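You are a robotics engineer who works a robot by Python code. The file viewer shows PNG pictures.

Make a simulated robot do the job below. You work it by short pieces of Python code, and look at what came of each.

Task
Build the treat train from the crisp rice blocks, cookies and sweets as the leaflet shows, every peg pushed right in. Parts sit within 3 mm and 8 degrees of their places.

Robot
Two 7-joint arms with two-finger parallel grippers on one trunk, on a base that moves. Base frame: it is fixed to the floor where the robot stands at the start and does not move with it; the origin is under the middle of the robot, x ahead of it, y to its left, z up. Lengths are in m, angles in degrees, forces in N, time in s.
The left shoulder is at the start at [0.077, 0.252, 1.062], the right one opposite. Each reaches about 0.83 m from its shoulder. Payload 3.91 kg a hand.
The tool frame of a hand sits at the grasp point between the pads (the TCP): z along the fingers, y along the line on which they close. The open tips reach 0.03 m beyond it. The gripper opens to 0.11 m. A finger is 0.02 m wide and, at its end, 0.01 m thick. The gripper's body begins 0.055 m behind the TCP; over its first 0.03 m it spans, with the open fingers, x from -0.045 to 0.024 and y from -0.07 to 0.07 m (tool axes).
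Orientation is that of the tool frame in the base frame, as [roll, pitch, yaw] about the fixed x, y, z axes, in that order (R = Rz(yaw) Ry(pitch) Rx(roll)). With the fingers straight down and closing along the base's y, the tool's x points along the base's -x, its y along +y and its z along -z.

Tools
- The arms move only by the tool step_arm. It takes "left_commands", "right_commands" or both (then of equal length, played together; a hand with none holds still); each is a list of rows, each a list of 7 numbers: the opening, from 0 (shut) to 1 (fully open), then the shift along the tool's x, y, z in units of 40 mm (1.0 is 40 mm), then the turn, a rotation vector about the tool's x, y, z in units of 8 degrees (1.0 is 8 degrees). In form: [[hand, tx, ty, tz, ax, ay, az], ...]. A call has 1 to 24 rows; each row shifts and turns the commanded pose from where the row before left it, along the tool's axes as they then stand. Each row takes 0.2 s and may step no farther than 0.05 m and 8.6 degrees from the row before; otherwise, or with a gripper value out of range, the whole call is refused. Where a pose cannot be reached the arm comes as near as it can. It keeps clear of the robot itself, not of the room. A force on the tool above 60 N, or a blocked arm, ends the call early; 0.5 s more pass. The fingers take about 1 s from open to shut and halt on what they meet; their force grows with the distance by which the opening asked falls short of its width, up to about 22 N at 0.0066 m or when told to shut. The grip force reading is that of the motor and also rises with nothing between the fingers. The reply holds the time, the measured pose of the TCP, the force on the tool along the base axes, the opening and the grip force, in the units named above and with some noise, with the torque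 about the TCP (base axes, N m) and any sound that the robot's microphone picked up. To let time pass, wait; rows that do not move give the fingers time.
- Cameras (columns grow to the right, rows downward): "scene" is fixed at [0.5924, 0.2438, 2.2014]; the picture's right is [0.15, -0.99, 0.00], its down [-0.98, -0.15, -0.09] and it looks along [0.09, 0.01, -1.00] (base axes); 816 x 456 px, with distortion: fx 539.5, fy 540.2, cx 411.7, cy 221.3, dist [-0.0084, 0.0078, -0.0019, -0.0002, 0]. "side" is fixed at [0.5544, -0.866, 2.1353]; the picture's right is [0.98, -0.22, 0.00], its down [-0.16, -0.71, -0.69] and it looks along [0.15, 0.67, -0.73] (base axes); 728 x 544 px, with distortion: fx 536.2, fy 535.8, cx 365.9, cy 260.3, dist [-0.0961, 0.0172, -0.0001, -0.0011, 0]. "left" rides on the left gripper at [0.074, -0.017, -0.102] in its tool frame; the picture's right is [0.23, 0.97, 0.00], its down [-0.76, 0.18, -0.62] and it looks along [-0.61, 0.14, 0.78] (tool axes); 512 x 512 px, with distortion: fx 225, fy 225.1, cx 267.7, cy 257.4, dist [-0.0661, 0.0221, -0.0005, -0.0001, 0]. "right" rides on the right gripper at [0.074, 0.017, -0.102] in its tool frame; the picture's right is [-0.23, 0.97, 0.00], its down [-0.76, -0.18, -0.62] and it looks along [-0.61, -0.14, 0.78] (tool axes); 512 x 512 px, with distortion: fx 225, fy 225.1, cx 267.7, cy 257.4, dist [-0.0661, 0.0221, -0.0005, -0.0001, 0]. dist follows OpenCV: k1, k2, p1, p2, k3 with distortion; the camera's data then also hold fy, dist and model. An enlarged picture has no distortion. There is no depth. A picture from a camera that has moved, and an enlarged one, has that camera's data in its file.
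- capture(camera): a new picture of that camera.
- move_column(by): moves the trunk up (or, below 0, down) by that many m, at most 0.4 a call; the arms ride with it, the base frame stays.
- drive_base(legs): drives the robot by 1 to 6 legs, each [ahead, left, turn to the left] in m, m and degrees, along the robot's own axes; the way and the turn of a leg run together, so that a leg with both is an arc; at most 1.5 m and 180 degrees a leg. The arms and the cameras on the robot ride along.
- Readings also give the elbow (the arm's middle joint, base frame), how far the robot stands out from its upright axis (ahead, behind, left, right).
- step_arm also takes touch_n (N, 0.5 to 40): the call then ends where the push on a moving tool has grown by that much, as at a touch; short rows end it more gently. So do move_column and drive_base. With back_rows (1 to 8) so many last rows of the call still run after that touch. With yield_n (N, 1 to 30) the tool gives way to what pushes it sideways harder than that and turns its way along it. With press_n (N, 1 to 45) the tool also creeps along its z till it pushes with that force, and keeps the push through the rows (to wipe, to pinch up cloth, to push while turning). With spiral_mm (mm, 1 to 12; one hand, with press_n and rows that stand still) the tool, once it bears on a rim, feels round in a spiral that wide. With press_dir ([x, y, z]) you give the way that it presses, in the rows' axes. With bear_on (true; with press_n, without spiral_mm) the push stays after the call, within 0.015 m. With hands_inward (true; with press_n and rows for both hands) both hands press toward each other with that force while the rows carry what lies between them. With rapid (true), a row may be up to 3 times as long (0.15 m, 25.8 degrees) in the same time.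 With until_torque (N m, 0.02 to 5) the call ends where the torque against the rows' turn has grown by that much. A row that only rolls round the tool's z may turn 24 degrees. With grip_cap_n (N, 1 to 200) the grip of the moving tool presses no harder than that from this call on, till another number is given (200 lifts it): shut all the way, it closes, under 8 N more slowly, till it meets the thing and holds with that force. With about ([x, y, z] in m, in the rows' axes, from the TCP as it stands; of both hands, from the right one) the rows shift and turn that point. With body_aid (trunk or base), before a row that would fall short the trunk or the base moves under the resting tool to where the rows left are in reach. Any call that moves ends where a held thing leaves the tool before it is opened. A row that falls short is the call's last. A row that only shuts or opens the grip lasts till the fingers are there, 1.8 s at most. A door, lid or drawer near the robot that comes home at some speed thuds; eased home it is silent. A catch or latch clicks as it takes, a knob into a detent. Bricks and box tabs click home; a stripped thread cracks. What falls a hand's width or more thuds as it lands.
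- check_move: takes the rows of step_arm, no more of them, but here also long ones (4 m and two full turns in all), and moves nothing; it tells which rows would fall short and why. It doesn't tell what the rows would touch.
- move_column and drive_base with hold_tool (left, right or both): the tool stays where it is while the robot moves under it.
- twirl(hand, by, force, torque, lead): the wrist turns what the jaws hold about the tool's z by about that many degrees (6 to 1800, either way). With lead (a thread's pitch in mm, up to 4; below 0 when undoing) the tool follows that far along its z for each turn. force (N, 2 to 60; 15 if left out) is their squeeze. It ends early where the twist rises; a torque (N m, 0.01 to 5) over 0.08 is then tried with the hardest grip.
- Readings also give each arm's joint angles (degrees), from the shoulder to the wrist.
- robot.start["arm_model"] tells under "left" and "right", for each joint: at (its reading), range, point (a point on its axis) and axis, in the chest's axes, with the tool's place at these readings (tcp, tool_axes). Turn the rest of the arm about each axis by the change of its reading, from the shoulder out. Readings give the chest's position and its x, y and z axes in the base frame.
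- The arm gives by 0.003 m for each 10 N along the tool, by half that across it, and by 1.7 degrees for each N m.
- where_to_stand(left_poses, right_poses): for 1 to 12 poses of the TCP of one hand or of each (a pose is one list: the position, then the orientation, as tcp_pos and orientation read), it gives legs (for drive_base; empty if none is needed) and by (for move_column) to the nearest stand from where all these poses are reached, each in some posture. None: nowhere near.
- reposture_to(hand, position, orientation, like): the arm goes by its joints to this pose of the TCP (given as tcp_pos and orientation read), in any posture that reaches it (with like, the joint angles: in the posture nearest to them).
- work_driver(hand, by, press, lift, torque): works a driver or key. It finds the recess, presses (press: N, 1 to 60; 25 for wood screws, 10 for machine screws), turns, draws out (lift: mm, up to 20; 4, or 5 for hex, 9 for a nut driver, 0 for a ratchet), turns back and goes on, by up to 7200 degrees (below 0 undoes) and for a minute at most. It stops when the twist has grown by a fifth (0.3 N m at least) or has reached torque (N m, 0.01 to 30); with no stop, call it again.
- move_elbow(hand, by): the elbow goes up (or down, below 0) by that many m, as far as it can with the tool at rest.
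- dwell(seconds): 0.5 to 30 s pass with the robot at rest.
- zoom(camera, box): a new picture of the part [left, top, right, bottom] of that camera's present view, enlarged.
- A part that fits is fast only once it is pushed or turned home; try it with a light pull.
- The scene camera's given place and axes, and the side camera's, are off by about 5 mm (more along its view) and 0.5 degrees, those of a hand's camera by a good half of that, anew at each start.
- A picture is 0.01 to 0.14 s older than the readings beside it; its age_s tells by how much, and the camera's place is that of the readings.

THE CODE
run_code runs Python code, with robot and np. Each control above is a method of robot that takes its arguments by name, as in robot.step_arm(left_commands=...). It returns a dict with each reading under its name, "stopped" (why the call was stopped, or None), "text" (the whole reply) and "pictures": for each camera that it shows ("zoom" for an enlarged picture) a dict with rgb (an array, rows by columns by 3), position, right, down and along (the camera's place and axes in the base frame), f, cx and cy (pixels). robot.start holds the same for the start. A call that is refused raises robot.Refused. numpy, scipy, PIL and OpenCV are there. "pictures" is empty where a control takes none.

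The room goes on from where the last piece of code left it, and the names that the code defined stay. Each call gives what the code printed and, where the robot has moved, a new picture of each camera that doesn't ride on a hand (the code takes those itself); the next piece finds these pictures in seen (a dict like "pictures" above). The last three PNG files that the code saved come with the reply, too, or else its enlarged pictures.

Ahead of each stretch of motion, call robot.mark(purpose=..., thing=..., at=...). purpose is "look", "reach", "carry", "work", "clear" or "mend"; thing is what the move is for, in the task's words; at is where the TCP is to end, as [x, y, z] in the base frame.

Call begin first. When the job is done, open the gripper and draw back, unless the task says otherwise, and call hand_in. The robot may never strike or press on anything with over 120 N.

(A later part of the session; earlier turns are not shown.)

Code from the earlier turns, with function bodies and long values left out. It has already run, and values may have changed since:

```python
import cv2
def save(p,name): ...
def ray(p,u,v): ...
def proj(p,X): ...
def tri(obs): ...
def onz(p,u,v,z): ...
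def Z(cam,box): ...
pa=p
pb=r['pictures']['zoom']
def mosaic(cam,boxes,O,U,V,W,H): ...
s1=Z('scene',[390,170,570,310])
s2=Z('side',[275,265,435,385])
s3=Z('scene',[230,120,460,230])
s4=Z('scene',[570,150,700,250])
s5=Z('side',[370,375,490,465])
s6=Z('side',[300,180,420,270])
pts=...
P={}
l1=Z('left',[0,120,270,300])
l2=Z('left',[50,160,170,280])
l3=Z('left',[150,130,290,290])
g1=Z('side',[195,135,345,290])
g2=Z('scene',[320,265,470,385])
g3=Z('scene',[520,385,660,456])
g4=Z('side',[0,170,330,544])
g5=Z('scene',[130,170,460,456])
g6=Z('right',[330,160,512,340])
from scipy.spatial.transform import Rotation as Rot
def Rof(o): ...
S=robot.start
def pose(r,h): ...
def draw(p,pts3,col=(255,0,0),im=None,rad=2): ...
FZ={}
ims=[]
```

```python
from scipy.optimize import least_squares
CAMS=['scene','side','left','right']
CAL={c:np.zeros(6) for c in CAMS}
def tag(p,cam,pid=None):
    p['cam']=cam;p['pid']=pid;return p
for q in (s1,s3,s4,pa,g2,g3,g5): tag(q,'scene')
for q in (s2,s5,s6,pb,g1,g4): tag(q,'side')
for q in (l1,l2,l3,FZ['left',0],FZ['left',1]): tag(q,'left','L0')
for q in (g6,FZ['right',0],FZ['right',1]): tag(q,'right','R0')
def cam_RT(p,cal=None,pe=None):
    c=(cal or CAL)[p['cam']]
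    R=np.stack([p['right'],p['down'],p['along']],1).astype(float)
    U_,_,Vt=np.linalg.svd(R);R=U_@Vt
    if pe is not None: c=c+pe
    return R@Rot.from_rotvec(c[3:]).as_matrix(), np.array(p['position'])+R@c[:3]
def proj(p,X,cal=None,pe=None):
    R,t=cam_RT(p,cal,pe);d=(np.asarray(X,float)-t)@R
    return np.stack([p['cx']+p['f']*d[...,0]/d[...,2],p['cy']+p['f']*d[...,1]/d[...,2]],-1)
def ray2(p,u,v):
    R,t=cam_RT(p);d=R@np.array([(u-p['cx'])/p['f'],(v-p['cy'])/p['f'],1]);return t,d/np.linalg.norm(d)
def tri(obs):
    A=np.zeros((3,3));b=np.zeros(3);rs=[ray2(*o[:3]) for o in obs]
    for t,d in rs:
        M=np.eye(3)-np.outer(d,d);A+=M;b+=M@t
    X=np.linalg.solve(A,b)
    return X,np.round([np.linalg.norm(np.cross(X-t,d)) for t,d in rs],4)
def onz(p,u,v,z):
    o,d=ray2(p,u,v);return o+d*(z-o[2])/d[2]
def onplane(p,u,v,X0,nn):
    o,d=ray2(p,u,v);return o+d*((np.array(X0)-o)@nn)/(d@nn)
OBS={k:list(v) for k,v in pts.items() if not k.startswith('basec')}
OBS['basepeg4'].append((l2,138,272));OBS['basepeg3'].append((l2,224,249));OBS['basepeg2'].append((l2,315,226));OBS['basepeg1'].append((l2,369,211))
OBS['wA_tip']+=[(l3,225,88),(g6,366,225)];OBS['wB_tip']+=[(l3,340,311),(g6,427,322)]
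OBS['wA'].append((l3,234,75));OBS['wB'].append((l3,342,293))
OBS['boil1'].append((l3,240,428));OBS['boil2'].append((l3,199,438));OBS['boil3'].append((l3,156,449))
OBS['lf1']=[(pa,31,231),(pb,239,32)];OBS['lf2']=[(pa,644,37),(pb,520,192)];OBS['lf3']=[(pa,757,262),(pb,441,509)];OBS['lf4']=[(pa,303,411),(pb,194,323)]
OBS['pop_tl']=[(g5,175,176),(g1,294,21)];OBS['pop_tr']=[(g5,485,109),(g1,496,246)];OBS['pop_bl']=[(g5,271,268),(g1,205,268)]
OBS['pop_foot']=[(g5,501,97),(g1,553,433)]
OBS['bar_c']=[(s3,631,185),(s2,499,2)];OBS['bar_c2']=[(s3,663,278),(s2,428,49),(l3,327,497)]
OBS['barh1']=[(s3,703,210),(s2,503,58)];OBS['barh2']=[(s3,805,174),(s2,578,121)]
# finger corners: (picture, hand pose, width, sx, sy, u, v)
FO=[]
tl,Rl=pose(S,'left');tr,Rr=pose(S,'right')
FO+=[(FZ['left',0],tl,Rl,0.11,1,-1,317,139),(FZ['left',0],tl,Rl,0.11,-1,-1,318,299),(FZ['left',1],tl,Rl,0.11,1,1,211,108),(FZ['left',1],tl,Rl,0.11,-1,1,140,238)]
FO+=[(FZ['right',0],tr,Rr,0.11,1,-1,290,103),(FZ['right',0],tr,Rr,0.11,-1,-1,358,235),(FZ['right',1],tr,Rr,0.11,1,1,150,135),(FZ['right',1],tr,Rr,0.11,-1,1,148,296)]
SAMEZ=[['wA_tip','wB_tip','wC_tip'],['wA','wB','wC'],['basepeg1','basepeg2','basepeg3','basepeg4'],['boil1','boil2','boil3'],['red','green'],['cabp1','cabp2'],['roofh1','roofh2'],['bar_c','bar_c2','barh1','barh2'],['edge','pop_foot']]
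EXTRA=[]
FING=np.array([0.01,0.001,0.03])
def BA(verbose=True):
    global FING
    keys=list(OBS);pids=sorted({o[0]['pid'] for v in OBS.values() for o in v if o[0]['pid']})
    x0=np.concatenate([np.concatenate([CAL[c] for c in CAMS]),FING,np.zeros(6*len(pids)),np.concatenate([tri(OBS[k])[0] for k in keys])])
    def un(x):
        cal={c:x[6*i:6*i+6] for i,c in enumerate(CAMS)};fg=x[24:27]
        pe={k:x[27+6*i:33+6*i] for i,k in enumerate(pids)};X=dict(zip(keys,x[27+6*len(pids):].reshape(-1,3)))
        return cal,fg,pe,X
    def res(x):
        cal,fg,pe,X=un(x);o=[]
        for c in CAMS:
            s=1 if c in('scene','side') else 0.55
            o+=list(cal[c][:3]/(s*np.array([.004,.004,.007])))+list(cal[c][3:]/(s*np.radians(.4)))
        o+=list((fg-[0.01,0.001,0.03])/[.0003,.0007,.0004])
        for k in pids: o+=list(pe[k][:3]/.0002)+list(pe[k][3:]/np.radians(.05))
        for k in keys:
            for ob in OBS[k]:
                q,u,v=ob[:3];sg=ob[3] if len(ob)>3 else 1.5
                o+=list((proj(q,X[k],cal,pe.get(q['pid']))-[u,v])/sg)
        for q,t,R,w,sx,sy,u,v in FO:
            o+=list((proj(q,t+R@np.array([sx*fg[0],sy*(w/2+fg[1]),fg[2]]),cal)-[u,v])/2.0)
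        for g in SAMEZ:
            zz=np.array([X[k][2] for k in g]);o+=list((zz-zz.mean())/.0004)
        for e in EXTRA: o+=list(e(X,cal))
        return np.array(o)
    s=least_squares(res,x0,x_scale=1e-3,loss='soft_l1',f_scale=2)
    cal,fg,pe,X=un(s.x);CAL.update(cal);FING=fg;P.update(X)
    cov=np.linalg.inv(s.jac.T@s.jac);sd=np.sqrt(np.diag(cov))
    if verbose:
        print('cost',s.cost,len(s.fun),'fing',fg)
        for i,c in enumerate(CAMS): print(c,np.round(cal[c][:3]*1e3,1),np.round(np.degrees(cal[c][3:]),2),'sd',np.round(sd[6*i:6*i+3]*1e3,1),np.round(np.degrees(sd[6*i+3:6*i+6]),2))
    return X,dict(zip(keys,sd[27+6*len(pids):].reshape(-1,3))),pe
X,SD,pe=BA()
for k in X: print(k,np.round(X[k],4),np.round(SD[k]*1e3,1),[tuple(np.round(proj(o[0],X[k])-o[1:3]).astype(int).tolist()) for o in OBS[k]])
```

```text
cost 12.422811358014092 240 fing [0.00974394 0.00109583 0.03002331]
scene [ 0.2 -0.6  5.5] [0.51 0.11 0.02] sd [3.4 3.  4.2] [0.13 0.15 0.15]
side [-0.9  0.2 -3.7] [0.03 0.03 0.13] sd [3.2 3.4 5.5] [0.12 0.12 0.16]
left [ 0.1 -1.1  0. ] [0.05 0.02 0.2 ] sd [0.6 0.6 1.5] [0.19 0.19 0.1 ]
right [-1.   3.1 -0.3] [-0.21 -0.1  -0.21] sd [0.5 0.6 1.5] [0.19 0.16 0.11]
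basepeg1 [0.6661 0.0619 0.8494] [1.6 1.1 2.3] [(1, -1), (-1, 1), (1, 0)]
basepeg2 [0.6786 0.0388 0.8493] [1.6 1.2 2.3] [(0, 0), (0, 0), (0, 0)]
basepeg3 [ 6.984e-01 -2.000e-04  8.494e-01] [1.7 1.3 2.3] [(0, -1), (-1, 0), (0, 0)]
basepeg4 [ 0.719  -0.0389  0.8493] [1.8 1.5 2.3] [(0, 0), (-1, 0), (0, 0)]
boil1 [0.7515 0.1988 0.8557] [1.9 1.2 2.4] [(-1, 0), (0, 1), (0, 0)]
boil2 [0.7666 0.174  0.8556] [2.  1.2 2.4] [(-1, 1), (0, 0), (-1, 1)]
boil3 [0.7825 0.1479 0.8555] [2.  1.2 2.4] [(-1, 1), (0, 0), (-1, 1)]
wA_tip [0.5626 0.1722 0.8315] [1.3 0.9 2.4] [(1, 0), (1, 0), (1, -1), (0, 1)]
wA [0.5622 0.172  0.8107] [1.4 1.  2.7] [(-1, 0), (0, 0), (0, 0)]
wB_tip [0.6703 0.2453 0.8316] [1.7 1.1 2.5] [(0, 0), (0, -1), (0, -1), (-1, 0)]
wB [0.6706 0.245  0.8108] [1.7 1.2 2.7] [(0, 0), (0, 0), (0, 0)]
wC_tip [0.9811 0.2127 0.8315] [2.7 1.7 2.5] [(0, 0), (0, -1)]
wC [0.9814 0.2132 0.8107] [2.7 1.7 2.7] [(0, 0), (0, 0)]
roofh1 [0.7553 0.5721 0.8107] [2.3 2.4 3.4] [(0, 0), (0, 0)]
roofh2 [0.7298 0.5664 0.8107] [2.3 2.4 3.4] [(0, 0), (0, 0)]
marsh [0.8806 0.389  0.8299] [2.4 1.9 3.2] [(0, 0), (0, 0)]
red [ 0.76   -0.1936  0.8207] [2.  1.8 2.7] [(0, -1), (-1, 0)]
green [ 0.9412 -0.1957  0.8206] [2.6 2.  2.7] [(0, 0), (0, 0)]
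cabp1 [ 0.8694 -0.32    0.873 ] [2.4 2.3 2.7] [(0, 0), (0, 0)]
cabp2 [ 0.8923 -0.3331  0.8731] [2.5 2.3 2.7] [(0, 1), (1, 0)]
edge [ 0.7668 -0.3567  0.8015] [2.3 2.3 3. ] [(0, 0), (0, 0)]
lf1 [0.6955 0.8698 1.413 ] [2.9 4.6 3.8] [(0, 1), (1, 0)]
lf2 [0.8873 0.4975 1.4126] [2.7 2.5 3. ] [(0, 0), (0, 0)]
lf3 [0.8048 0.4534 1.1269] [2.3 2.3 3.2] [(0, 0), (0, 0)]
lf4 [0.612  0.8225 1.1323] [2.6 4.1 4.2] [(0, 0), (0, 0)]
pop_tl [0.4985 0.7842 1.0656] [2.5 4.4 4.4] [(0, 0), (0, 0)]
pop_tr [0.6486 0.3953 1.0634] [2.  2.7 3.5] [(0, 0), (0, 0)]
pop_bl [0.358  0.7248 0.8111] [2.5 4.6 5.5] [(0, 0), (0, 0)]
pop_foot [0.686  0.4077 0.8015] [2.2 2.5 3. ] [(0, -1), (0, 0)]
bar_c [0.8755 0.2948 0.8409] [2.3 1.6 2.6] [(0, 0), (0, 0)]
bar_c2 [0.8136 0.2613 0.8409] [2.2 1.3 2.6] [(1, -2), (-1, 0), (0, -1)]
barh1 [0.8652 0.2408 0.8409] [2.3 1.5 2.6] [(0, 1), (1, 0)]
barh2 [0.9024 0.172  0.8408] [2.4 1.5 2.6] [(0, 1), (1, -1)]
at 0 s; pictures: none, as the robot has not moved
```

```python
ZT=0.8005
e1=onz(s1,350,453,ZT);e2=onz(s4,816,314,ZT);e0=onz(g5,206,380,ZT)
print(e0,e1,e2)
d=e0-e2;TH=np.degrees(np.arctan2(d[1],d[0]))-90;print('heading',TH)
nv=np.array([np.cos(np.radians(TH)),np.sin(np.radians(TH)),0]);uv=np.array([-nv[1],nv[0],0]);zv=np.array([0,0,1.])
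RT=np.stack([nv,uv,zv],1)
def T(X): return np.asarray(X)@RT      # base -> table
def B(X): return np.asarray(X,float)@RT.T    # table -> base
for k in P: print(k,np.round(T(P[k]),4))
print('edge',T(e0),T(e1),T(e2))
print('shelf top front corner',[np.round(a,4) for a in (T(tri([(pa,792,260),(pb,457,525)])[0]),tri([(pa,792,260),(pb,457,525)])[1])])
print('shelf top back corner',T(tri([(pa,745,113),(pb,568,469)])[0]),tri([(pa,745,113),(pb,568,469)])[1])
print('shelf bottom front',T(onplane(pb,457,541,tri([(pa,792,260),(pb,457,525)])[0],nv)))
print('wall',T(onz(s6,400,213,ZT)),T(onz(s3,450,58,ZT)))
print('sill',T(tri([(s3,531,40),(s6,599,222)])[0]),tri([(s3,531,40),(s6,599,222)])[1])
print('wD',T(onz(s6,181,129,0.8107)),'lamp',T(onz(s6,353,262,0.8107)))
print('pop',T(onz(g1,383,511,ZT)),T(onz(g5,250,149,ZT)))
def ortho(cam,boxes,n0,n1,u0,u1,z,res=0.001):
    W=int((u1-u0)/res);H=int((n1-n0)/res)
    uu,vv=np.meshgrid(np.arange(W)/W,np.arange(H)/H)
    X=B([n1,u1,z])+uu[...,None]*B([0,u0-u1,0])+vv[...,None]*B([n0-n1,0,0])
    acc=np.zeros((H,W,3));w=np.zeros((H,W))
    for b in boxes:
        q=tag(Z(cam,b),cam) if not isinstance(b,dict) else b
        m=proj(q,X).astype(np.float32); h_,w_=q['rgb'].shape[:2]
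        im=cv2.remap(q['rgb'],m[...,0],m[...,1],cv2.INTER_CUBIC)
        ww=np.clip(np.minimum(np.minimum(m[...,0],w_-1-m[...,0]),np.minimum(m[...,1],h_-1-m[...,1])),0,50)
        acc+=im*ww[...,None];w+=ww
    return np.ascontiguousarray((acc/np.maximum(w,1e-6)[...,None]).astype(np.uint8))
m=ortho('scene',[[100,60,480,456],[350,20,750,330]],0.3,1.1,-0.9,0.6,0.81)
for n in np.arange(0.3,1.11,0.1):
    y=int((1.1-n)*1000);cv2.line(m,(0,y),(1500,y),(255,255,0),1);cv2.putText(m,'%.1f'%n,(2,y-2),0,0.5,(255,255,0))
for u in np.arange(-0.9,0.61,0.1):
    x=int((0.6-u)*1000);cv2.line(m,(x,0),(x,800),(255,255,0),1);cv2.putText(m,'%.1f'%u,(x+2,14),0,0.5,(255,255,0))
save(m,'a.png')
```

```text
[0.16800251 0.79713975 0.8005    ] [0.52866706 0.10038461 0.8005    ] [ 0.864364   -0.54412059  0.8005    ]
heading 27.43763667544141
basepeg1 [ 0.6197 -0.252   0.8494]
basepeg2 [ 0.6202 -0.2783  0.8493]
basepeg3 [ 0.6198 -0.322   0.8494]
basepeg4 [ 0.6202 -0.3658  0.8493]
basec_rl [ 0.6425 -0.233   0.831 ]
basec_rr [ 0.5874 -0.2336  0.8323]
basec_fl [ 0.6416 -0.4053  0.8354]
basec_fr [ 0.5868 -0.4054  0.8354]
boil1 [ 0.7586 -0.1699  0.8557]
boil2 [ 0.7606 -0.1988  0.8556]
boil3 [ 0.7627 -0.2293  0.8555]
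wA_tip [ 0.5786 -0.1064  0.8315]
wA [ 0.5782 -0.1064  0.8107]
wB_tip [ 0.7079 -0.0912  0.8316]
wB [ 0.7081 -0.0916  0.8108]
wC_tip [ 0.9687 -0.2632  0.8315]
wC [ 0.9693 -0.263   0.8107]
roofh1 [0.9339 0.1597 0.8107]
roofh2 [0.9087 0.1664 0.8107]
marsh [ 0.9608 -0.0605  0.8299]
red [ 0.5853 -0.522   0.8207]
green [ 0.7451 -0.6073  0.8206]
cabp1 [ 0.6242 -0.6846  0.873 ]
cabp2 [ 0.6384 -0.7068  0.8731]
edge [ 0.5162 -0.6699  0.8015]
lf1 [1.018  0.4515 1.413 ]
lf2 [1.0168 0.0327 1.4126]
lf3 [0.9232 0.0316 1.1269]
lf4 [0.9221 0.448  1.1323]
pop_tl [0.8037 0.4663 1.0656]
pop_tr [0.7578 0.052  1.0634]
pop_bl [0.6518 0.4783 0.8111]
pop_foot [0.7967 0.0458 0.8015]
bar_c [ 0.9129 -0.1418  0.8409]
bar_c2 [ 0.8424 -0.143   0.8409]
barh1 [ 0.8788 -0.185   0.8409]
barh2 [ 0.8802 -0.2632  0.8408]
edge [0.51641275 0.63005913 0.8005    ] [ 0.51545435 -0.1545081   0.8005    ] [ 0.51641275 -0.88119817  0.8005    ]
shelf top front corner [array([9.1550e-01, 7.0000e-04, 1.1296e+00]), array([0.0013, 0.0013])]
shelf top back corner [1.05620404e+00 3.55197760e-04 1.12828719e+00] [0.0004 0.0004]
shelf bottom front [ 9.15520654e-01 -1.02998830e-03  1.11233014e+00]
wall [1.05352743 0.12388169 0.8005    ] [ 1.0557049  -0.04709625  0.8005    ]
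sill [ 0.99921422 -0.10338486  0.97931704] [0.0026 0.0026]
wD [0.99119092 0.26551944 0.8107    ] lamp [0.99570461 0.09936245 0.8107    ]
pop [0.61040722 0.06864454 0.8005    ] [0.84578107 0.46102257 0.8005    ]
at 0 s; pictures: a.png
```

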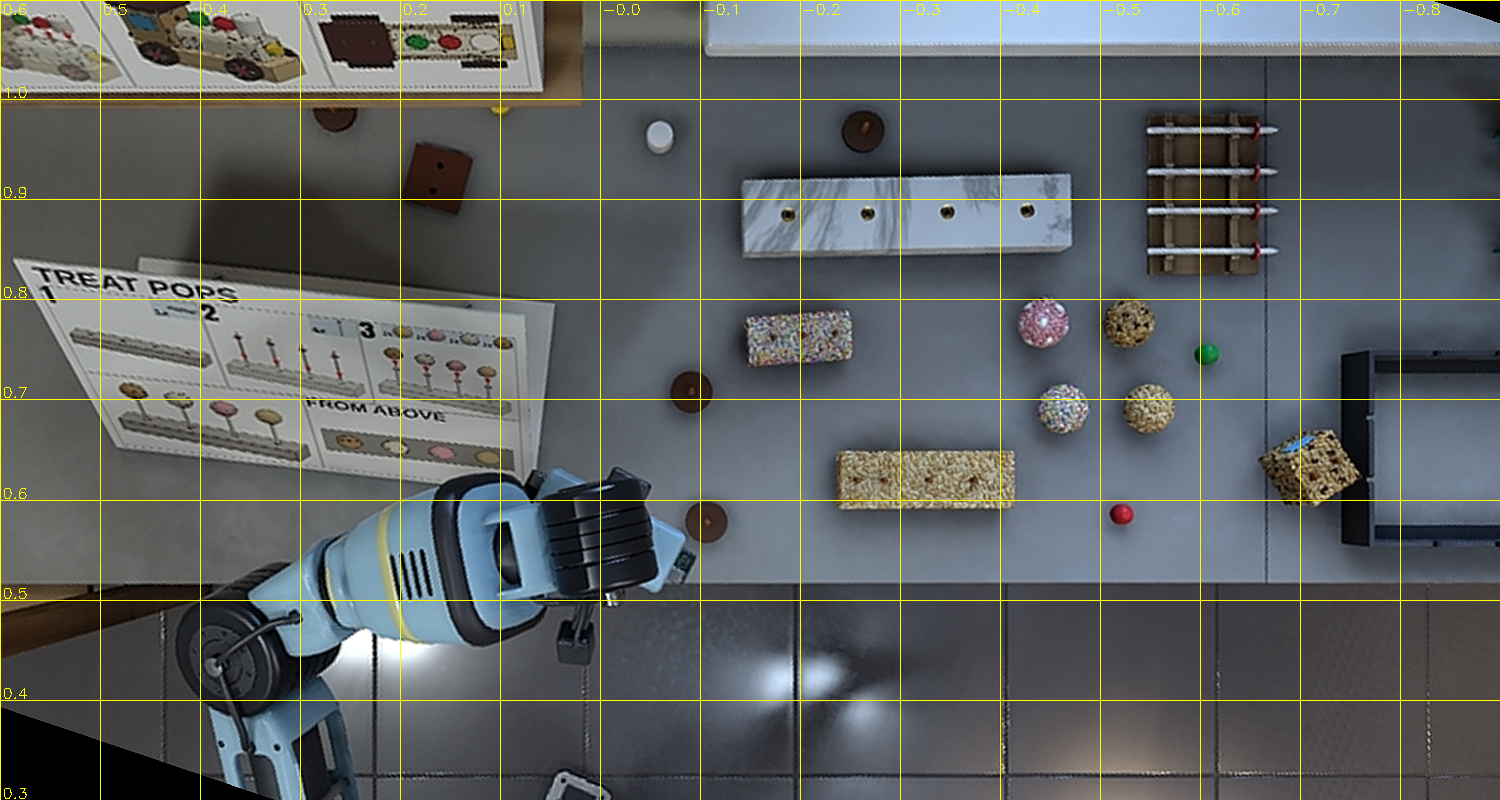

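```python
AM=S['arm_model']
def rotm(a,th):
    K=np.array([[0,-a[2],a[1]],[a[2],0,-a[0]],[-a[1],a[0],0]]);return np.eye(3)+np.sin(th)*K+(1-np.cos(th))*K@K
MD={}
for h in AM:
    m=AM[h];ax=np.array(m['axis']);ax/=np.linalg.norm(ax,axis=1)[:,None]
    Rt=np.array(m['tool_axes']).T;U_,_,Vt=np.linalg.svd(Rt)
    MD[h]=dict(at=np.radians(m['at']),pt=np.array(m['point']),ax=ax,tcp=np.array(m['tcp']),Rt=U_@Vt,lim=np.radians(m['range']))
def fk(h,q,ch):
    m=MD[h];t,R=ch;t=t.copy();R=R.copy();ps=[];axs=[]
    for i in range(7):
        ps.append(t+R@m['pt'][i]);axs.append(R@m['ax'][i])
        Ri=rotm(m['ax'][i],q[i]-m['at'][i]);t=t+R@(m['pt'][i]-Ri@m['pt'][i]);R=R@Ri
    return t+R@m['tcp'],R@m['Rt'],np.array(ps),np.array(axs)
def chest(r): return np.array(r['chest position'],float),np.array(r['chest axes'],float).T
CH0=chest(S)
for h in AM:
    p_,R_,ps,_=fk(h,np.radians(S[h+'_joint angles']),CH0);print(p_,np.round(R_,2).tolist(),ps[3],np.linalg.norm(ps[3]-ps[1]),np.linalg.norm(ps[5]-ps[3]),np.linalg.norm(p_-ps[5]))
def Rz(a): return rotm(np.array([0,0,1.]),np.radians(a))
def stand(n,u,hd,dz=0):
    R=Rz(TH+hd);return B([n,u,0])+R@np.array([0.0604,0,1.0724+dz]),R@CH0[1]
def ik(h,p,R,ch,q0,it=60,qref=None,w=0.0):
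    q=np.array(q0,float);lim=MD[h]['lim']
    for k in range(it):
        pc,Rc,ps,axs=fk(h,q,ch);e=np.concatenate([p-pc,0.2*Rot.from_matrix(R@Rc.T).as_rotvec()])
        if np.linalg.norm(e)<2e-4 and (qref is None or k>15): break
        J=np.vstack([np.cross(axs,pc-ps).T,0.2*axs.T])
        Ji=J.T@np.linalg.inv(J@J.T+1e-4*np.eye(6));dq=Ji@e
        if qref is not None and k<15: dq+=w*(np.eye(7)-Ji@J)@(qref-q)
        mx=np.abs(dq).max()
        if mx>0.4: dq*=0.4/mx
        q=np.clip(q+dq,lim[:,0],lim[:,1])
    return q,np.linalg.norm(e)
# obstacles in table frame: (centre, axes, half sizes)
def box(n0,n1,u0,u1,z0,z1): return (np.array([n0+n1,u0+u1,z0+z1])/2,np.eye(3),np.array([n1-n0,u1-u0,z1-z0])/2)
def plate(a,b,c,th):
    a,b,c=map(np.array,(a,b,c));e1=b-a;e2=c-a;l1=np.linalg.norm(e1);e1=e1/l1;e2=e2-e1*(e2@e1);l2=np.linalg.norm(e2);e2=e2/l2
    return (a+e1*l1/2+e2*l2/2,np.stack([e1,e2,np.cross(e1,e2)],1),np.array([l1/2,l2/2,th]))
OB={'table':box(.516,1.055,-1.5,1.5,.72,.8005),'wall':box(1.055,1.3,-1.5,1.5,0,2.5),'shelf':box(.9155,1.055,0,1.4,1.112,1.13),
 'sill':box(.995,1.1,-1.5,-.10,.945,.982),'trainleaf':plate([.923,.03,1.127],[.923,.452,1.127],[1.017,.03,1.413],.003),
 'pops':plate([.610,.069,.80],[.656,.482,.80],[.758,.052,1.065],.003),'popsback':plate([.758,.075,.80],[.80,.45,.80],[.73,.08,1.0],.003),
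 'bar':box(.842,.917,-.463,-.141,.80,.841),'balls':box(.665,.80,-.575,-.415,.80,.85),'rack':box(.82,.99,-.67,-.54,.8,.835),'tray':box(.555,.75,-1.0,-.735,.8,.87)}
def sdist(X,names=None):
    out={}
    for k,(c,A,hs) in OB.items():
        if names and k not in names: continue
        d=np.abs((X-c)@A)-hs;out[k]=np.linalg.norm(np.maximum(d,0),axis=-1)+np.minimum(d.max(-1),0)
    return out
def hand_spheres(h,w=0.11):
    sg=-1 if h=='left' else 1;L=[]
    for z in (0.02,0,-0.02,-0.04):
        for s in (-1,1): L.append([0,s*(w/2+0.005),z,0.009])
    for y in np.linspace(-.055,.055,6):
        for x in (-0.03,0.01): L.append([x,y,-0.069,0.017])
    for y in (-.03,0,.03): L.append([0,y,-0.10,0.03])
    L+=[[-0.035,0,-0.105,0.022],[0,0,-0.13,0.042],[0,0,-0.16,0.042],[0.085,sg*.019,-0.115,0.023],[0.055,sg*.012,-0.125,0.012]]
    return np.array(L)
def spheres(h,q,ch,w=0.11):
    p,R,ps,axs=fk(h,q,ch);hs=hand_spheres(h,w);C=list(p+hs[:,:3]@R.T);r=list(hs[:,3]);nm=['hand']*len(r)
    for f_ in np.linspace(0.2,0.85,4): C.append(ps[1]+(ps[3]-ps[1])*f_);r.append(.055);nm.append('upper')
    C.append(ps[3]);r.append(.065);nm.append('elbow')
    for f_,rr in ((.25,.05),(.45,.055),(.6,.06),(.72,.06),(.85,.04),(1,.05)): C.append(ps[3]+(ps[5]-ps[3])*f_);r.append(rr);nm.append('fore')
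    return np.array(C),np.array(r),nm
def clear(h,q,ch,w=0.11,skipf=True):
    C,r,nm=spheres(h,q,ch,w);D=sdist(T(C));best=(9,'','')
    for k,d in D.items():
        d=d-r
        if skipf and k=='table': d[:8]=9
        i=d.argmin()
        if d[i]<best[0]: best=(round(float(d[i]),3),k,nm[i]+str(i))
    return best
def TR(az,tilt,roll=0):
    # tool leaning: fingers point toward table azimuth az, tilt from straight down; roll 0 = camera on the far/upper side
    a=np.radians(az);t=np.radians(tilt);hv=np.array([np.cos(a),np.sin(a),0])
    z=hv*np.sin(t)-zv*np.cos(t);x=hv*np.cos(t)+zv*np.sin(t)
    return RT@np.stack([x,np.cross(z,x),z],1)@Rz(roll)
rng=np.random.default_rng(0)
def sols(h,p,R,ch,n=14,w=0.11):
    out=[];lim=MD[h]['lim']
    for i in range(n):
        q0=MD[h]['at']+rng.normal(0,0.5,7);q0[6]=rng.uniform(-2,2);q0[5]=rng.uniform(0,1.8);q0=np.clip(q0,lim[:,0],lim[:,1])
        q,e=ik(h,p,R,ch,q0,40)
        if e<5e-4: out.append((clear(h,q,ch,w),np.round(np.degrees(q)).astype(int).tolist(),np.round(T(fk(h,q,ch)[2][3]),2).tolist()))
    return sorted(out,key=lambda o:-o[0][0])
ch=stand(0.2,-0.31,0)
for nn in (0.575,0.69):
  print('L');[print(s) for s in sols('left',B([nn,-0.25,0.836]),TR(-90,45),ch,8)]
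  print('R');[print(s) for s in sols('right',B([nn,-0.37,0.836]),TR(90,45),ch,8)]
```

```text
[0.53167934 0.25379505 1.08219651] [[-1.0, 0.0, -0.0], [0.0, 1.0, 0.0], [0.0, 0.0, -1.0]] [0.33591958 0.44964879 1.13663348] 0.3341731634995278 0.30861919715145464 0.1899366045817765
[ 0.33836851 -0.13873108  1.05717829] [[-1.0, -0.0, 0.0], [-0.0, 1.0, -0.0], [-0.0, -0.0, -1.0]] [ 0.36853814 -0.41050474  1.10403342] 0.3341109940051076 0.3087024547405333 0.18999001200003976
L
((0.046, 'table', 'hand8'), [92, 50, -76, 132, -100, 52, -15], [0.49, 0.18, 0.95])
((0.046, 'table', 'hand18'), [101, 51, -85, 132, -98, 46, -14], [0.49, 0.18, 0.98])
((0.046, 'table', 'hand8'), [109, 51, -94, 132, -97, 41, -13], [0.5, 0.18, 1.01])
((0.046, 'table', 'hand18'), [98, 51, -82, 132, -99, 48, -14], [0.49, 0.18, 0.97])
((0.046, 'table', 'hand18'), [87, 49, -70, 132, -100, 55, -16], [0.48, 0.18, 0.93])
((0.046, 'table', 'hand18'), [96, 51, -80, 132, -99, 49, -14], [0.49, 0.18, 0.96])
((0.04, 'table', 'elbow32'), [76, 45, -57, 132, -103, 64, -18], [0.46, 0.16, 0.89])
((0.016, 'table', 'fore34'), [52, 22, -26, 132, -113, 95, -28], [0.41, 0.06, 0.78])
R
((0.021, 'balls', 'hand18'), [91, 50, -74, 132, -100, 52, -15], [0.48, -0.8, 0.95])
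((0.021, 'balls', 'hand18'), [100, 51, -85, 132, -98, 46, -14], [0.49, -0.8, 0.98])
((0.021, 'balls', 'hand18'), [85, 49, -67, 132, -101, 57, -16], [0.48, -0.79, 0.93])
((0.021, 'balls', 'hand18'), [59, 33, -36, 132, -108, 83, -23], [0.43, -0.73, 0.81])
((0.021, 'balls', 'hand18'), [91, 50, -75, 132, -100, 52, -15], [0.48, -0.8, 0.95])
((0.02, 'table', 'fore33'), [56, 29, -32, 132, -110, 88, -25], [0.42, -0.71, 0.8])
((0.019, 'table', 'elbow32'), [65, 38, -44, 132, -106, 76, -21], [0.44, -0.75, 0.84])
((0.012, 'table', 'fore34'), [45, 2, -13, 132, -124, 115, -39], [0.38, -0.57, 0.74])
L
((0.046, 'table', 'hand18'), [125, 41, -110, 108, -63, 34, -43], [0.55, 0.14, 1.07])
((0.045, 'pops', 'fore35'), [122, 42, -105, 108, -67, 36, -41], [0.54, 0.14, 1.05])
((0.045, 'pops', 'fore35'), [123, 42, -107, 108, -65, 35, -42], [0.54, 0.14, 1.06])
((0.043, 'pops', 'fore35'), [118, 43, -101, 108, -70, 39, -39], [0.54, 0.15, 1.04])
((0.041, 'pops', 'fore35'), [114, 43, -95, 108, -73, 42, -38], [0.54, 0.15, 1.02])
((0.04, 'pops', 'fore35'), [107, 43, -87, 108, -78, 47, -36], [0.53, 0.15, 1.0])
((0.038, 'pops', 'fore34'), [95, 42, -71, 108, -86, 57, -34], [0.52, 0.14, 0.95])
((0.037, 'pops', 'fore34'), [90, 40, -64, 108, -89, 62, -34], [0.51, 0.13, 0.93])
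R
((-0.003, 'balls', 'hand12'), [101, 43, -79, 108, -82, 52, -35], [0.53, -0.77, 0.97])
((-0.003, 'balls', 'hand12'), [127, 41, -112, 108, -60, 32, -45], [0.55, -0.76, 1.07])
((-0.003, 'balls', 'hand12'), [99, 42, -76, 108, -84, 54, -34], [0.52, -0.76, 0.96])
((-0.003, 'balls', 'hand12'), [99, 42, -76, 108, -84, 54, -34], [0.52, -0.76, 0.96])
((-0.005, 'tray', 'elbow32'), [77, 32, -46, 108, -98, 76, -35], [0.5, -0.72, 0.87])
((-0.016, 'table', 'elbow32'), [71, 27, -38, 108, -102, 83, -36], [0.49, -0.7, 0.84])
((-0.019, 'table', 'fore33'), [61, 8, -16, 108, -119, 105, -44], [0.46, -0.6, 0.79])
((-0.024, 'table', 'elbow32'), [67, 22, -31, 108, -107, 90, -38], [0.48, -0.67, 0.82])
at 0 s; pictures: none, as the robot has not moved
```

```python
OB['boiler']=box(.738,.785,-.25,-.145,.8,.856)
def best(h,p,R,ch,n=6,w=0.05,zel=None):
    s=sols(h,p,R,ch,n,w)
    return s[0] if s else None
for (sn,su,bu) in ((0.21,-0.31,-0.285),(0.21,-0.34,-0.285),(0.18,-0.31,-0.27)):
    ch=stand(sn,su,0);print('---',sn,su,bu)
    for nn in (0.565,0.672):
        print('L',nn,best('left',B([nn,bu+0.056,0.838]),TR(-90,40),ch))
        print('R',nn,best('right',B([nn,bu-0.056,0.838]),TR(90,40),ch))
    def pegpose(c,az,tl=35): 
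        R=TR(az,tl);return B(c)+zv*0.008-R[:,2]*0.028,R
    print('A',best('left',*pegpose([.578,-.106,.811],-60),ch))
    print('B',best('left',*pegpose([.708,-.091,.811],-25),ch))
    print('C',best('right',*pegpose([.969,-.263,.811],10),ch))
    print('C L',best('left',*pegpose([.969,-.263,.811],-10),ch))
    print('marsh L',best('left',B([.95,-.06,.835]),TR(0,25),ch))
    print('cab',best('right',B([.631,-.696,.86]),TR(-57,0),ch),best('right',B([.631,-.696,.86]),TR(123,0),ch))
```

```text
--- 0.21 -0.31 -0.285
L 0.565 ((0.054, 'table', 'hand8'), [105, 54, -88, 137, -100, 49, -10], [0.5, 0.19, 1.0])
R 0.565 ((0.033, 'balls', 'hand18'), [141, 34, -127, 134, -109, 21, 16], [0.57, -0.73, 1.14])
L 0.672 ((0.002, 'boiler', 'hand8'), [82, 40, -54, 115, -96, 72, -29], [0.5, 0.14, 0.9])
R 0.672 ((0.006, 'balls', 'hand14'), [121, 38, -102, 113, -82, 41, -23], [0.57, -0.75, 1.05])
A None
B ((0.046, 'boiler', 'hand1'), [129, 64, -111, 132, -127, 54, 56], [0.46, 0.23, 1.07])
C ((0.012, 'sill', 'hand26'), [111, -10, -74, 36, -132, 62, 39], [0.61, -0.48, 1.0])
C L ((0.012, 'sill', 'hand26'), [129, 6, -118, 57, -97, 45, 51], [0.62, -0.05, 1.09])
marsh L ((-0.002, 'pops', 'fore34'), [102, 24, -57, 60, -130, 78, 27], [0.59, 0.06, 0.97])
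cab ((0.014, 'tray', 'hand1'), [169, 71, -146, 121, -84, 73, 99], [0.39, -0.87, 1.14]) ((0.014, 'tray', 'hand0'), [90, 76, -56, 121, -95, 96, -81], [0.38, -0.88, 1.02])
--- 0.21 -0.34 -0.285
L 0.565 ((0.054, 'table', 'hand16'), [130, 57, -117, 137, -92, 34, -16], [0.49, 0.18, 1.08])
R 0.565 ((0.033, 'balls', 'hand18'), [160, 9, -146, 132, -46, -11, -30], [0.56, -0.63, 1.25])
L 0.672 ((0.002, 'boiler', 'hand8'), [142, 44, -130, 115, -53, 28, -50], [0.53, 0.13, 1.13])
R 0.672 ((0.006, 'balls', 'hand14'), [116, 34, -96, 111, -87, 44, -18], [0.58, -0.75, 1.03])
A None
B ((0.046, 'boiler', 'hand1'), [121, 70, -102, 132, -124, 54, 47], [0.43, 0.22, 1.05])
C ((0.012, 'sill', 'hand26'), [119, -20, -109, 20, -95, 52, 38], [0.59, -0.45, 1.04])
C L ((0.012, 'sill', 'hand26'), [92, 2, -38, 61, -158, 78, 22], [0.59, -0.09, 0.92])
marsh L ((0.008, 'pops', 'fore34'), [100, 26, -53, 59, -131, 78, 24], [0.58, 0.04, 0.96])
cab ((0.014, 'tray', 'hand3'), [93, 73, -59, 123, -95, 97, 105], [0.4, -0.9, 1.01]) ((0.014, 'tray', 'hand0'), [90, 72, -55, 123, -96, 99, -75], [0.4, -0.9, 1.01])
--- 0.18 -0.31 -0.27
L 0.565 ((0.054, 'table', 'hand16'), [123, 54, -108, 131, -89, 38, -18], [0.48, 0.19, 1.06])
R 0.565 ((0.037, 'balls', 'hand18'), [101, 40, -82, 128, -104, 55, -5], [0.51, -0.75, 0.97])
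L 0.672 ((0.002, 'boiler', 'hand8'), [143, 38, -132, 108, -42, 28, -59], [0.52, 0.13, 1.14])
R 0.672 ((0.014, 'balls', 'hand18'), [100, 34, -76, 105, -91, 59, -25], [0.53, -0.72, 0.96])
A ((0.064, 'table', 'hand8'), [113, 78, -95, 141, -105, 48, 5], [0.35, 0.26, 1.04])
B ((0.046, 'boiler', 'hand1'), [101, 62, -78, 126, -125, 63, 44], [0.43, 0.22, 1.0])
C None
C L ((0.012, 'sill', 'hand26'), [117, 3, -92, 41, -112, 55, 36], [0.59, -0.07, 1.03])
marsh L ((0.029, 'pops', 'fore35'), [134, 13, -142, 45, -54, 44, 22], [0.58, 0.0, 1.1])
cab ((0.014, 'tray', 'hand3'), [167, 64, -147, 115, -80, 69, 96], [0.39, -0.86, 1.15]) ((0.014, 'tray', 'hand0'), [105, 73, -72, 115, -94, 93, -83], [0.38, -0.87, 1.03])
at 0 s; pictures: none, as the robot has not moved
```

```python
res=[]
for sn in (0.22,0.28,0.34):
  for su in (-0.25,-0.12,0.0):
    for hd in (0,20,40):
        ch=stand(sn,su,hd)
        for az in (55,75):
            b=best('right',*pegpose([.991,.2655,.811],az),ch,n=3,w=0.03)
            if b: res.append((b[0][0],sn,su,hd,az,b))
for r_ in sorted(res,key=lambda a:-a[0])[:25]: print(r_)
```

```text
(0.029, 0.22, 0.0, 40, 55, ((0.029, 'wall', 'hand19'), [94, 31, -46, 65, -128, 69, 6], [0.75, -0.09, 0.94]))
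(0.029, 0.28, -0.12, 40, 55, ((0.029, 'wall', 'hand19'), [101, 14, -51, 53, -135, 67, 13], [0.78, -0.11, 0.96]))
(0.029, 0.28, 0.0, 20, 55, ((0.029, 'wall', 'hand19'), [112, 4, -81, 47, -107, 54, 8], [0.75, -0.09, 1.01]))
(0.029, 0.28, 0.0, 40, 55, ((0.029, 'wall', 'hand19'), [118, 43, -95, 82, -110, 51, 32], [0.83, -0.13, 1.04]))
(0.029, 0.34, -0.12, 40, 55, ((0.029, 'wall', 'hand19'), [104, 21, -68, 69, -129, 67, 31], [0.86, -0.14, 0.97]))
(0.029, 0.34, 0.0, 20, 55, ((0.029, 'wall', 'hand19'), [107, 10, -75, 67, -122, 62, 22], [0.81, -0.13, 0.98]))
(0.029, 0.34, 0.0, 40, 55, ((0.029, 'wall', 'hand19'), [98, 42, -67, 95, -127, 69, 36], [0.88, -0.14, 0.96]))
(0.006, 0.22, 0.0, 40, 75, ((0.006, 'wall', 'hand19'), [111, 37, -80, 55, -87, 55, -22], [0.77, -0.1, 1.01]))
(0.006, 0.28, -0.12, 40, 75, ((0.006, 'wall', 'hand19'), [107, 17, -62, 44, -109, 61, -15], [0.79, -0.11, 0.99]))
(0.006, 0.28, 0.0, 20, 75, ((0.006, 'wall', 'hand19'), [114, 1, -81, 31, -85, 56, -30], [0.74, -0.07, 1.02]))
(0.006, 0.28, 0.0, 40, 75, ((0.006, 'wall', 'hand19'), [89, 34, -42, 75, -118, 72, -11], [0.8, -0.11, 0.92]))
(0.006, 0.34, -0.12, 40, 75, ((0.006, 'wall', 'hand19'), [99, 20, -56, 65, -121, 67, -1], [0.85, -0.14, 0.95]))
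(0.006, 0.34, 0.0, 20, 75, ((0.006, 'wall', 'hand19'), [114, 11, -86, 60, -94, 53, -8], [0.82, -0.13, 1.01]))
(0.006, 0.34, 0.0, 40, 75, ((0.006, 'wall', 'hand19'), [112, 47, -85, 90, -103, 52, 10], [0.89, -0.16, 1.02]))
at 0 s; pictures: none, as the robot has not moved
```

```python
from scipy.spatial.transform import Slerp
LAST=dict(S)
CMD={h:pose(S,h) for h in('left','right')};GRIP={'left':1.0,'right':1.0}
def ang(R1,R2): return np.degrees(np.linalg.norm(Rot.from_matrix(R1.T@R2).as_rotvec()))
def dense(h,wps,blend=0.03,v=0.04,wv=7.5):
    # wps: list of (pos,R,grip); returns dense samples and their cost in rows
    W=[(CMD[h][0],CMD[h][1],GRIP[h])]+list(wps);ps=[];qs=[];gs=[]
    for a,b in zip(W[:-1],W[1:]):
        c=max(np.linalg.norm(b[0]-a[0])/v,ang(a[1],b[1])/wv,0.3);n=max(int(c*20),2);s=np.arange(n)/n
        ps+=list(a[0]+s[:,None]*(b[0]-a[0]));gs+=list(a[2]+s*(b[2]-a[2]))
        qs+=list(Slerp([0,1],Rot.from_matrix([a[1],b[1]]))(s).as_quat())
    ps.append(W[-1][0]);gs.append(W[-1][2]);qs.append(Rot.from_matrix(W[-1][1]).as_quat())
    qs=np.array(qs)
    for i in range(1,len(qs)):
        if qs[i]@qs[i-1]<0: qs[i]*=-1
    A=np.hstack([np.array(ps),qs,np.array(gs)[:,None]]);k=int(blend/v*20);N=len(A);A2=A.copy()
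    for i in range(N):
        m=min(k,i,N-1-i);A2[i]=A[i-m:i+m+1].mean(0)
    return A2
def sample(A,N,ease=True):
    if ease and N>=4:
        w=np.ones(N);w[0]=w[-1]=0.45
        if N>=8: w[0]=w[-1]=0.35;w[1]=w[-2]=0.75
    else: w=np.ones(N)
    s=np.cumsum(w)/w.sum()*(len(A)-1)
    M=np.stack([np.interp(s,np.arange(len(A)),A[:,j]) for j in range(8)],1)
    return [(m[:3],Rot.from_quat(m[3:7]).as_matrix(),float(np.clip(m[7],0,1))) for m in M]
def torows(h,seq,start=None):
    p,R=start or CMD[h];rows=[]
    for p2,R2,g in seq:
        rows.append([round(g,4)]+[round(float(x),5) for x in R.T@(p2-p)/0.04]+[round(float(x),5) for x in np.degrees(Rot.from_matrix(R.T@R2).as_rotvec())/8]);p,R=p2,R2
    return rows
def plan(L=None,R=None,v=0.04,wv=7.5,blend=0.03,N=None,ease=True,hold=0):
    D={h:dense(h,w,blend,v,wv) for h,w in(('left',L),('right',R)) if w}
    if N is None:
        c=max(len(a)/20 for a in D.values());N=int(np.ceil(c+(0 if not ease else 1.8 if c>=6 else 1.1 if c>=2 else 0)))
    out={h:sample(a,N,ease) for h,a in D.items()}
    for h in out: out[h]+=[out[h][-1]]*hold
    return out
def simulate(pl,ch=None,show=True):
    ch=ch or chest(LAST);Q={}
    for h,seq in pl.items():
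        q=np.radians(LAST[h+'_joint angles']);worst=(9,);emax=0
        for i,(p,R,g) in enumerate(seq):
            q,e=ik(h,p,R,ch,q,30);emax=max(emax,e);c=clear(h,q,ch,g*0.11)
            if c[0]<worst[0]: worst=c+(i,)
        Q[h]=q
        if show: print(h,len(seq),'rows; clearance',worst,'ik err %.4f'%emax,np.round(np.degrees(q)).astype(int).tolist(),'elbow',np.round(T(fk(h,q,ch)[2][3]),2))
    return Q
def check(pl):
    kw={h+'_commands':torows(h,s)[:24] for h,s in pl.items()}
    print(robot.check_move(**kw)['text'])
def report(r):
    print('t',r['clock'],'stopped:',r['stopped'])
    for h in('left','right'):
        p,R=pose(r,h)
        print(h,'T',np.round(T(p),4),'err mm',np.round(T(p-CMD[h][0])*1e3,1),'deg %.2f'%ang(R,CMD[h][1]),'F',np.round(T(r[h+'_ft_force']),1),'w',r[h+'_gripper_width'],'gf',r[h+'_finger_force'],'q',np.round(r[h+'_joint angles']).astype(int).tolist(),'elb',np.round(T(r[h+'_elbow']),2))
    known=('clock','left_','right_','trunk travel','robot x','stands out','chest ')
    ex=[l for l in r['text'].split('\n') if not l.startswith(known)]
    if ex: print('|'.join(ex))
def run(pl,quiet=False,**kw):
    global LAST
    rows={h:torows(h,s) for h,s in pl.items()};n=len(next(iter(rows.values())));i=0
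    nch=int(np.ceil(n/24));sz=int(np.ceil(n/nch))
    while i<n:
        r=robot.step_arm(**{h+'_commands':v[i:i+sz] for h,v in rows.items()},**kw);LAST=r;i+=sz
        if r['stopped']: break
    for h,s in pl.items():
        GRIP[h]=s[-1][2]
        CMD[h]=pose(r,h) if (r['stopped'] or 'press_n' in kw) else s[-1][:2]
    if not quiet: report(r)
    return r
def mark(purpose,thing,at): robot.mark(purpose=purpose,thing=thing,at=[round(float(x),4) for x in at])
S1=(0.20,-0.305,0)
def torobot(p,R,st=S1):
    Rr=Rz(TH+st[2]);return Rr.T@(p-B([st[0],st[1],0])),Rr.T@R
def pegpose(c,az,tl=35,back=0.0):
    R=TR(az,tl);return B(c)+zv*0.008-R[:,2]*(0.028+back),R
ch1=stand(*S1)
for az in(-60,-75,-90,-105): print(az,best('left',*pegpose([.578,-.106,.811],az),ch1),best('left',B([.578,-.085,0.96]),TR(az,35),ch1))
print(best('right',B([.62,-.322,.96]),TR(90,0),ch1),best('right',B([.62,-.322,.84]),TR(90,0),ch1),best('right',B([.62,-.275,.84]),TR(0,0),ch1))
print(best('right',*pegpose([.969,-.263,.811],10),ch1))
```

```text
-60 None ((0.108, 'pops', 'hand8'), [99, 78, -52, 143, -84, 68, 5], [0.37, 0.27, 1.04])
-75 ((0.064, 'table', 'hand8'), [53, 67, -27, 138, -96, 70, -20], [0.35, 0.25, 0.94]) ((0.096, 'pops', 'hand8'), [111, 78, -66, 138, -73, 67, -16], [0.37, 0.27, 1.05])
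-90 ((0.064, 'table', 'hand18'), [113, 75, -93, 132, -78, 54, -41], [0.39, 0.26, 1.04]) ((0.092, 'pops', 'hand8'), [131, 76, -88, 132, -62, 67, -36], [0.39, 0.26, 1.08])
-105 ((0.054, 'pops', 'fore38'), [135, 68, -117, 126, -64, 54, -62], [0.42, 0.25, 1.08]) ((0.097, 'pops', 'hand8'), [154, 70, -115, 127, -50, 67, -58], [0.4, 0.25, 1.12])
((0.121, 'balls', 'hand1'), [136, 18, -89, 108, -76, 90, 1], [0.59, -0.63, 1.14]) ((0.069, 'balls', 'hand18'), [140, 13, -115, 110, -79, 65, 1], [0.6, -0.6, 1.15]) ((0.09, 'boiler', 'hand26'), [131, 8, -104, 103, -85, 76, 94], [0.61, -0.57, 1.1])
((0.012, 'sill', 'hand26'), [111, -12, -72, 30, -133, 61, 35], [0.59, -0.46, 1.01])
at 0 s; pictures: none, as the robot has not moved
```

```python
pL,RL=torobot(B([.578,-.085,.96]),TR(-90,35));pR,RR=torobot(B([.62,-.322,.95]),TR(90,0))
pl_=plan(L=[(pL,RL,0.35)],R=[(pR,RR,0.75)])
simulate(pl_);check(pl_)
mark('reach','crisp rice base block',pR)
r=run(pl_);print(r['text'])
```

```text
left 15 rows; clearance (0.117, 'pops', 'hand1', 0) ik err 0.0002 [120, 76, -76, 132, -63, 70, -35] elbow [0.43 0.42 1.06]
right 15 rows; clearance (0.222, 'table', 'hand19', 14) ik err 0.0002 [126, 17, -80, 109, -83, 100, 3] elbow [ 0.21 -0.47  1.09]
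every row is in reach
t 3.8 stopped: None
left T [0.435  0.022  0.9594] err mm [-1.9  1.  -0.6] deg 0.16 F [ 0.3 -0.   0.2] w 0.0389 gf 0.0 q [130, 76, -87, 132, -62, 67, -36] elb [0.43 0.42 1.08]
right T [ 0.3649 -0.2092  0.9496] err mm [-0.1 -0.5 -0.4] deg 0.33 F [-0.8 -0.3  0.1] w 0.0829 gf 0.2 q [136, 18, -91, 108, -77, 89, 1] elb [ 0.2  -0.47  1.14]
left joints allow a turn about the tool's z of: [130.0, -210.0]|right joints allow a turn about the tool's z of: [190.0, -170.0]
clock: 3.8
left_tcp_pos: [0.3759, 0.22, 0.9594]
left_orientation: [-179.8, -35.0, -90.1]
left_ft_force: [0.3, 0.1, 0.2]
left_torque: [0.02, 0.0, 0.0]
left_gripper_width: 0.0389
left_finger_force: 0.0
left_joint angles: [129.8, 76.2, -87.3, 132.5, -61.9, 67.1, -36.3]
left_elbow: [0.1845, 0.5701, 1.0814]
right_tcp_pos: [0.4202, -0.0175, 0.9496]
right_orientation: [-179.9, 0.1, 89.7]
right_ft_force: [-0.6, -0.6, 0.1]
right_torque: [-0.04, 0.0, 0.01]
right_gripper_width: 0.0829
right_finger_force: 0.2
right_joint angles: [135.8, 17.6, -90.8, 108.4, -76.7, 89.2, 0.8]
right_elbow: [0.3935, -0.3218, 1.138]
left joints allow a turn about the tool's z of: [130.0, -210.0]
right joints allow a turn about the tool's z of: [190.0, -170.0]
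trunk travel left (down, up): [-0.325, 0.189]
robot x, y, heading: [-0.0014, 0.003, 0.1]
stands out: [0.48, 0.311, 0.635, 0.377]
chest position: [0.0603, -0.0003, 1.0726]
chest axes: [[0.8458, 0.0, -0.5334], [0.0, 1.0, 0.0], [0.5334, 0.0, 0.8458]]
at 4 s; pictures: scene, side
```

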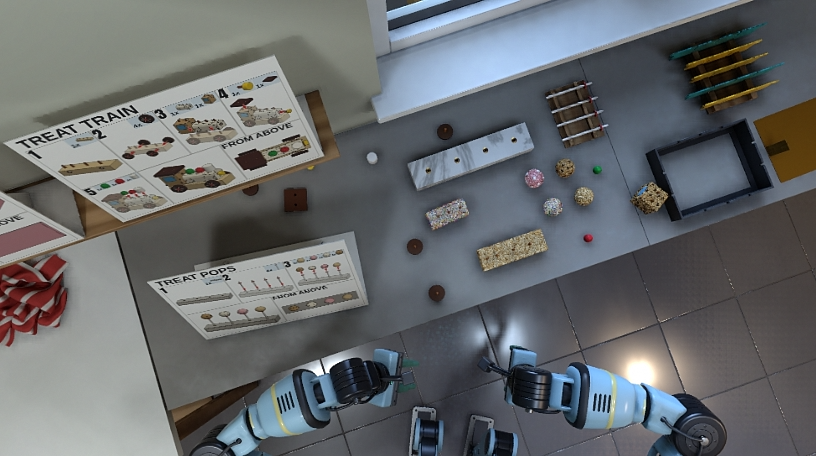

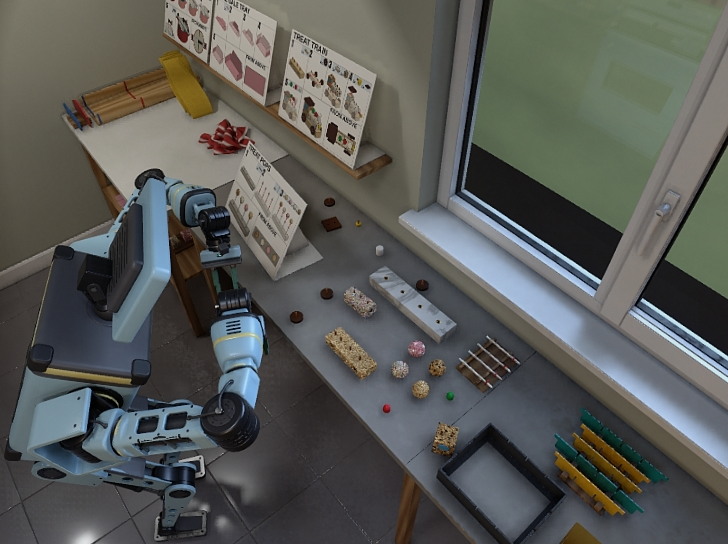

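```python
def zat(cam,X,half,pid=None):
    # enlarged picture centred on base point X; half = half box size in px of the plain view
    q=robot.capture(camera=cam)['pictures'][cam];q['cam']=cam
    R,t=cam_RT(q);d=(np.asarray(X)-t)@R
    uvp=cv2.projectPoints(d.reshape(1,3),np.zeros(3),np.zeros(3),np.array([[q['f'],0,q['cx']],[0,q.get('fy',q['f']),q['cy']],[0,0,1]]),np.array(q['dist'],float))[0].ravel()
    H,W=q['rgb'].shape[:2];hx=half*W/H if cam in('scene','side') else half
    cx=np.clip(uvp[0],hx,W-hx);cy=np.clip(uvp[1],half,H-half)
    return tag(Z(cam,[cx-hx,cy-half,cx+hx,cy+half]),cam,pid)
for i in range(5):
    r=robot.capture(camera='right');print(r['pictures']['right']['position'],r['pictures']['right']['along'],r.get('right_tcp_pos'))
save(r['pictures']['right'],'a.png');save(robot.capture(camera='left')['pictures']['left'],'b.png')
PRE={}
for k,c in dict(base=[.62,-.322,.83],boiler=[.76,-.2,.83],cab=[.63,-.69,.84],wA=[.578,-.106,.81],wB=[.708,-.091,.81],wC=[.969,-.263,.81],wD=[.991,.2655,.81],roof=[.921,.163,.81],lamp=[.996,.099,.81],marsh=[.961,-.06,.81],red=[.585,-.522,.81],green=[.745,-.607,.81]).items():
    PRE[k]=(zat('scene',B(c),36),zat('side',B(c),42))
print(PRE['base'][0]['f'],PRE['base'][1]['f'])
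q=PRE['base'][1];im=cv2.resize(q['rgb'],None,fx=2,fy=2,interpolation=cv2.INTER_CUBIC);save(im,'c.png')
```

```text
[0.4369 0.0563 1.0522] [-0.1452 -0.608  -0.7805] None
[0.4369 0.0563 1.0522] [-0.1452 -0.608  -0.7805] None
[0.4369 0.0563 1.0522] [-0.1452 -0.608  -0.7805] None
[0.4369 0.0563 1.0522] [-0.1452 -0.608  -0.7805] None
[0.4369 0.0563 1.0522] [-0.1452 -0.608  -0.7805] None
3385.3 3425.0
at 4 s; pictures: a.png, b.png, c.png
```

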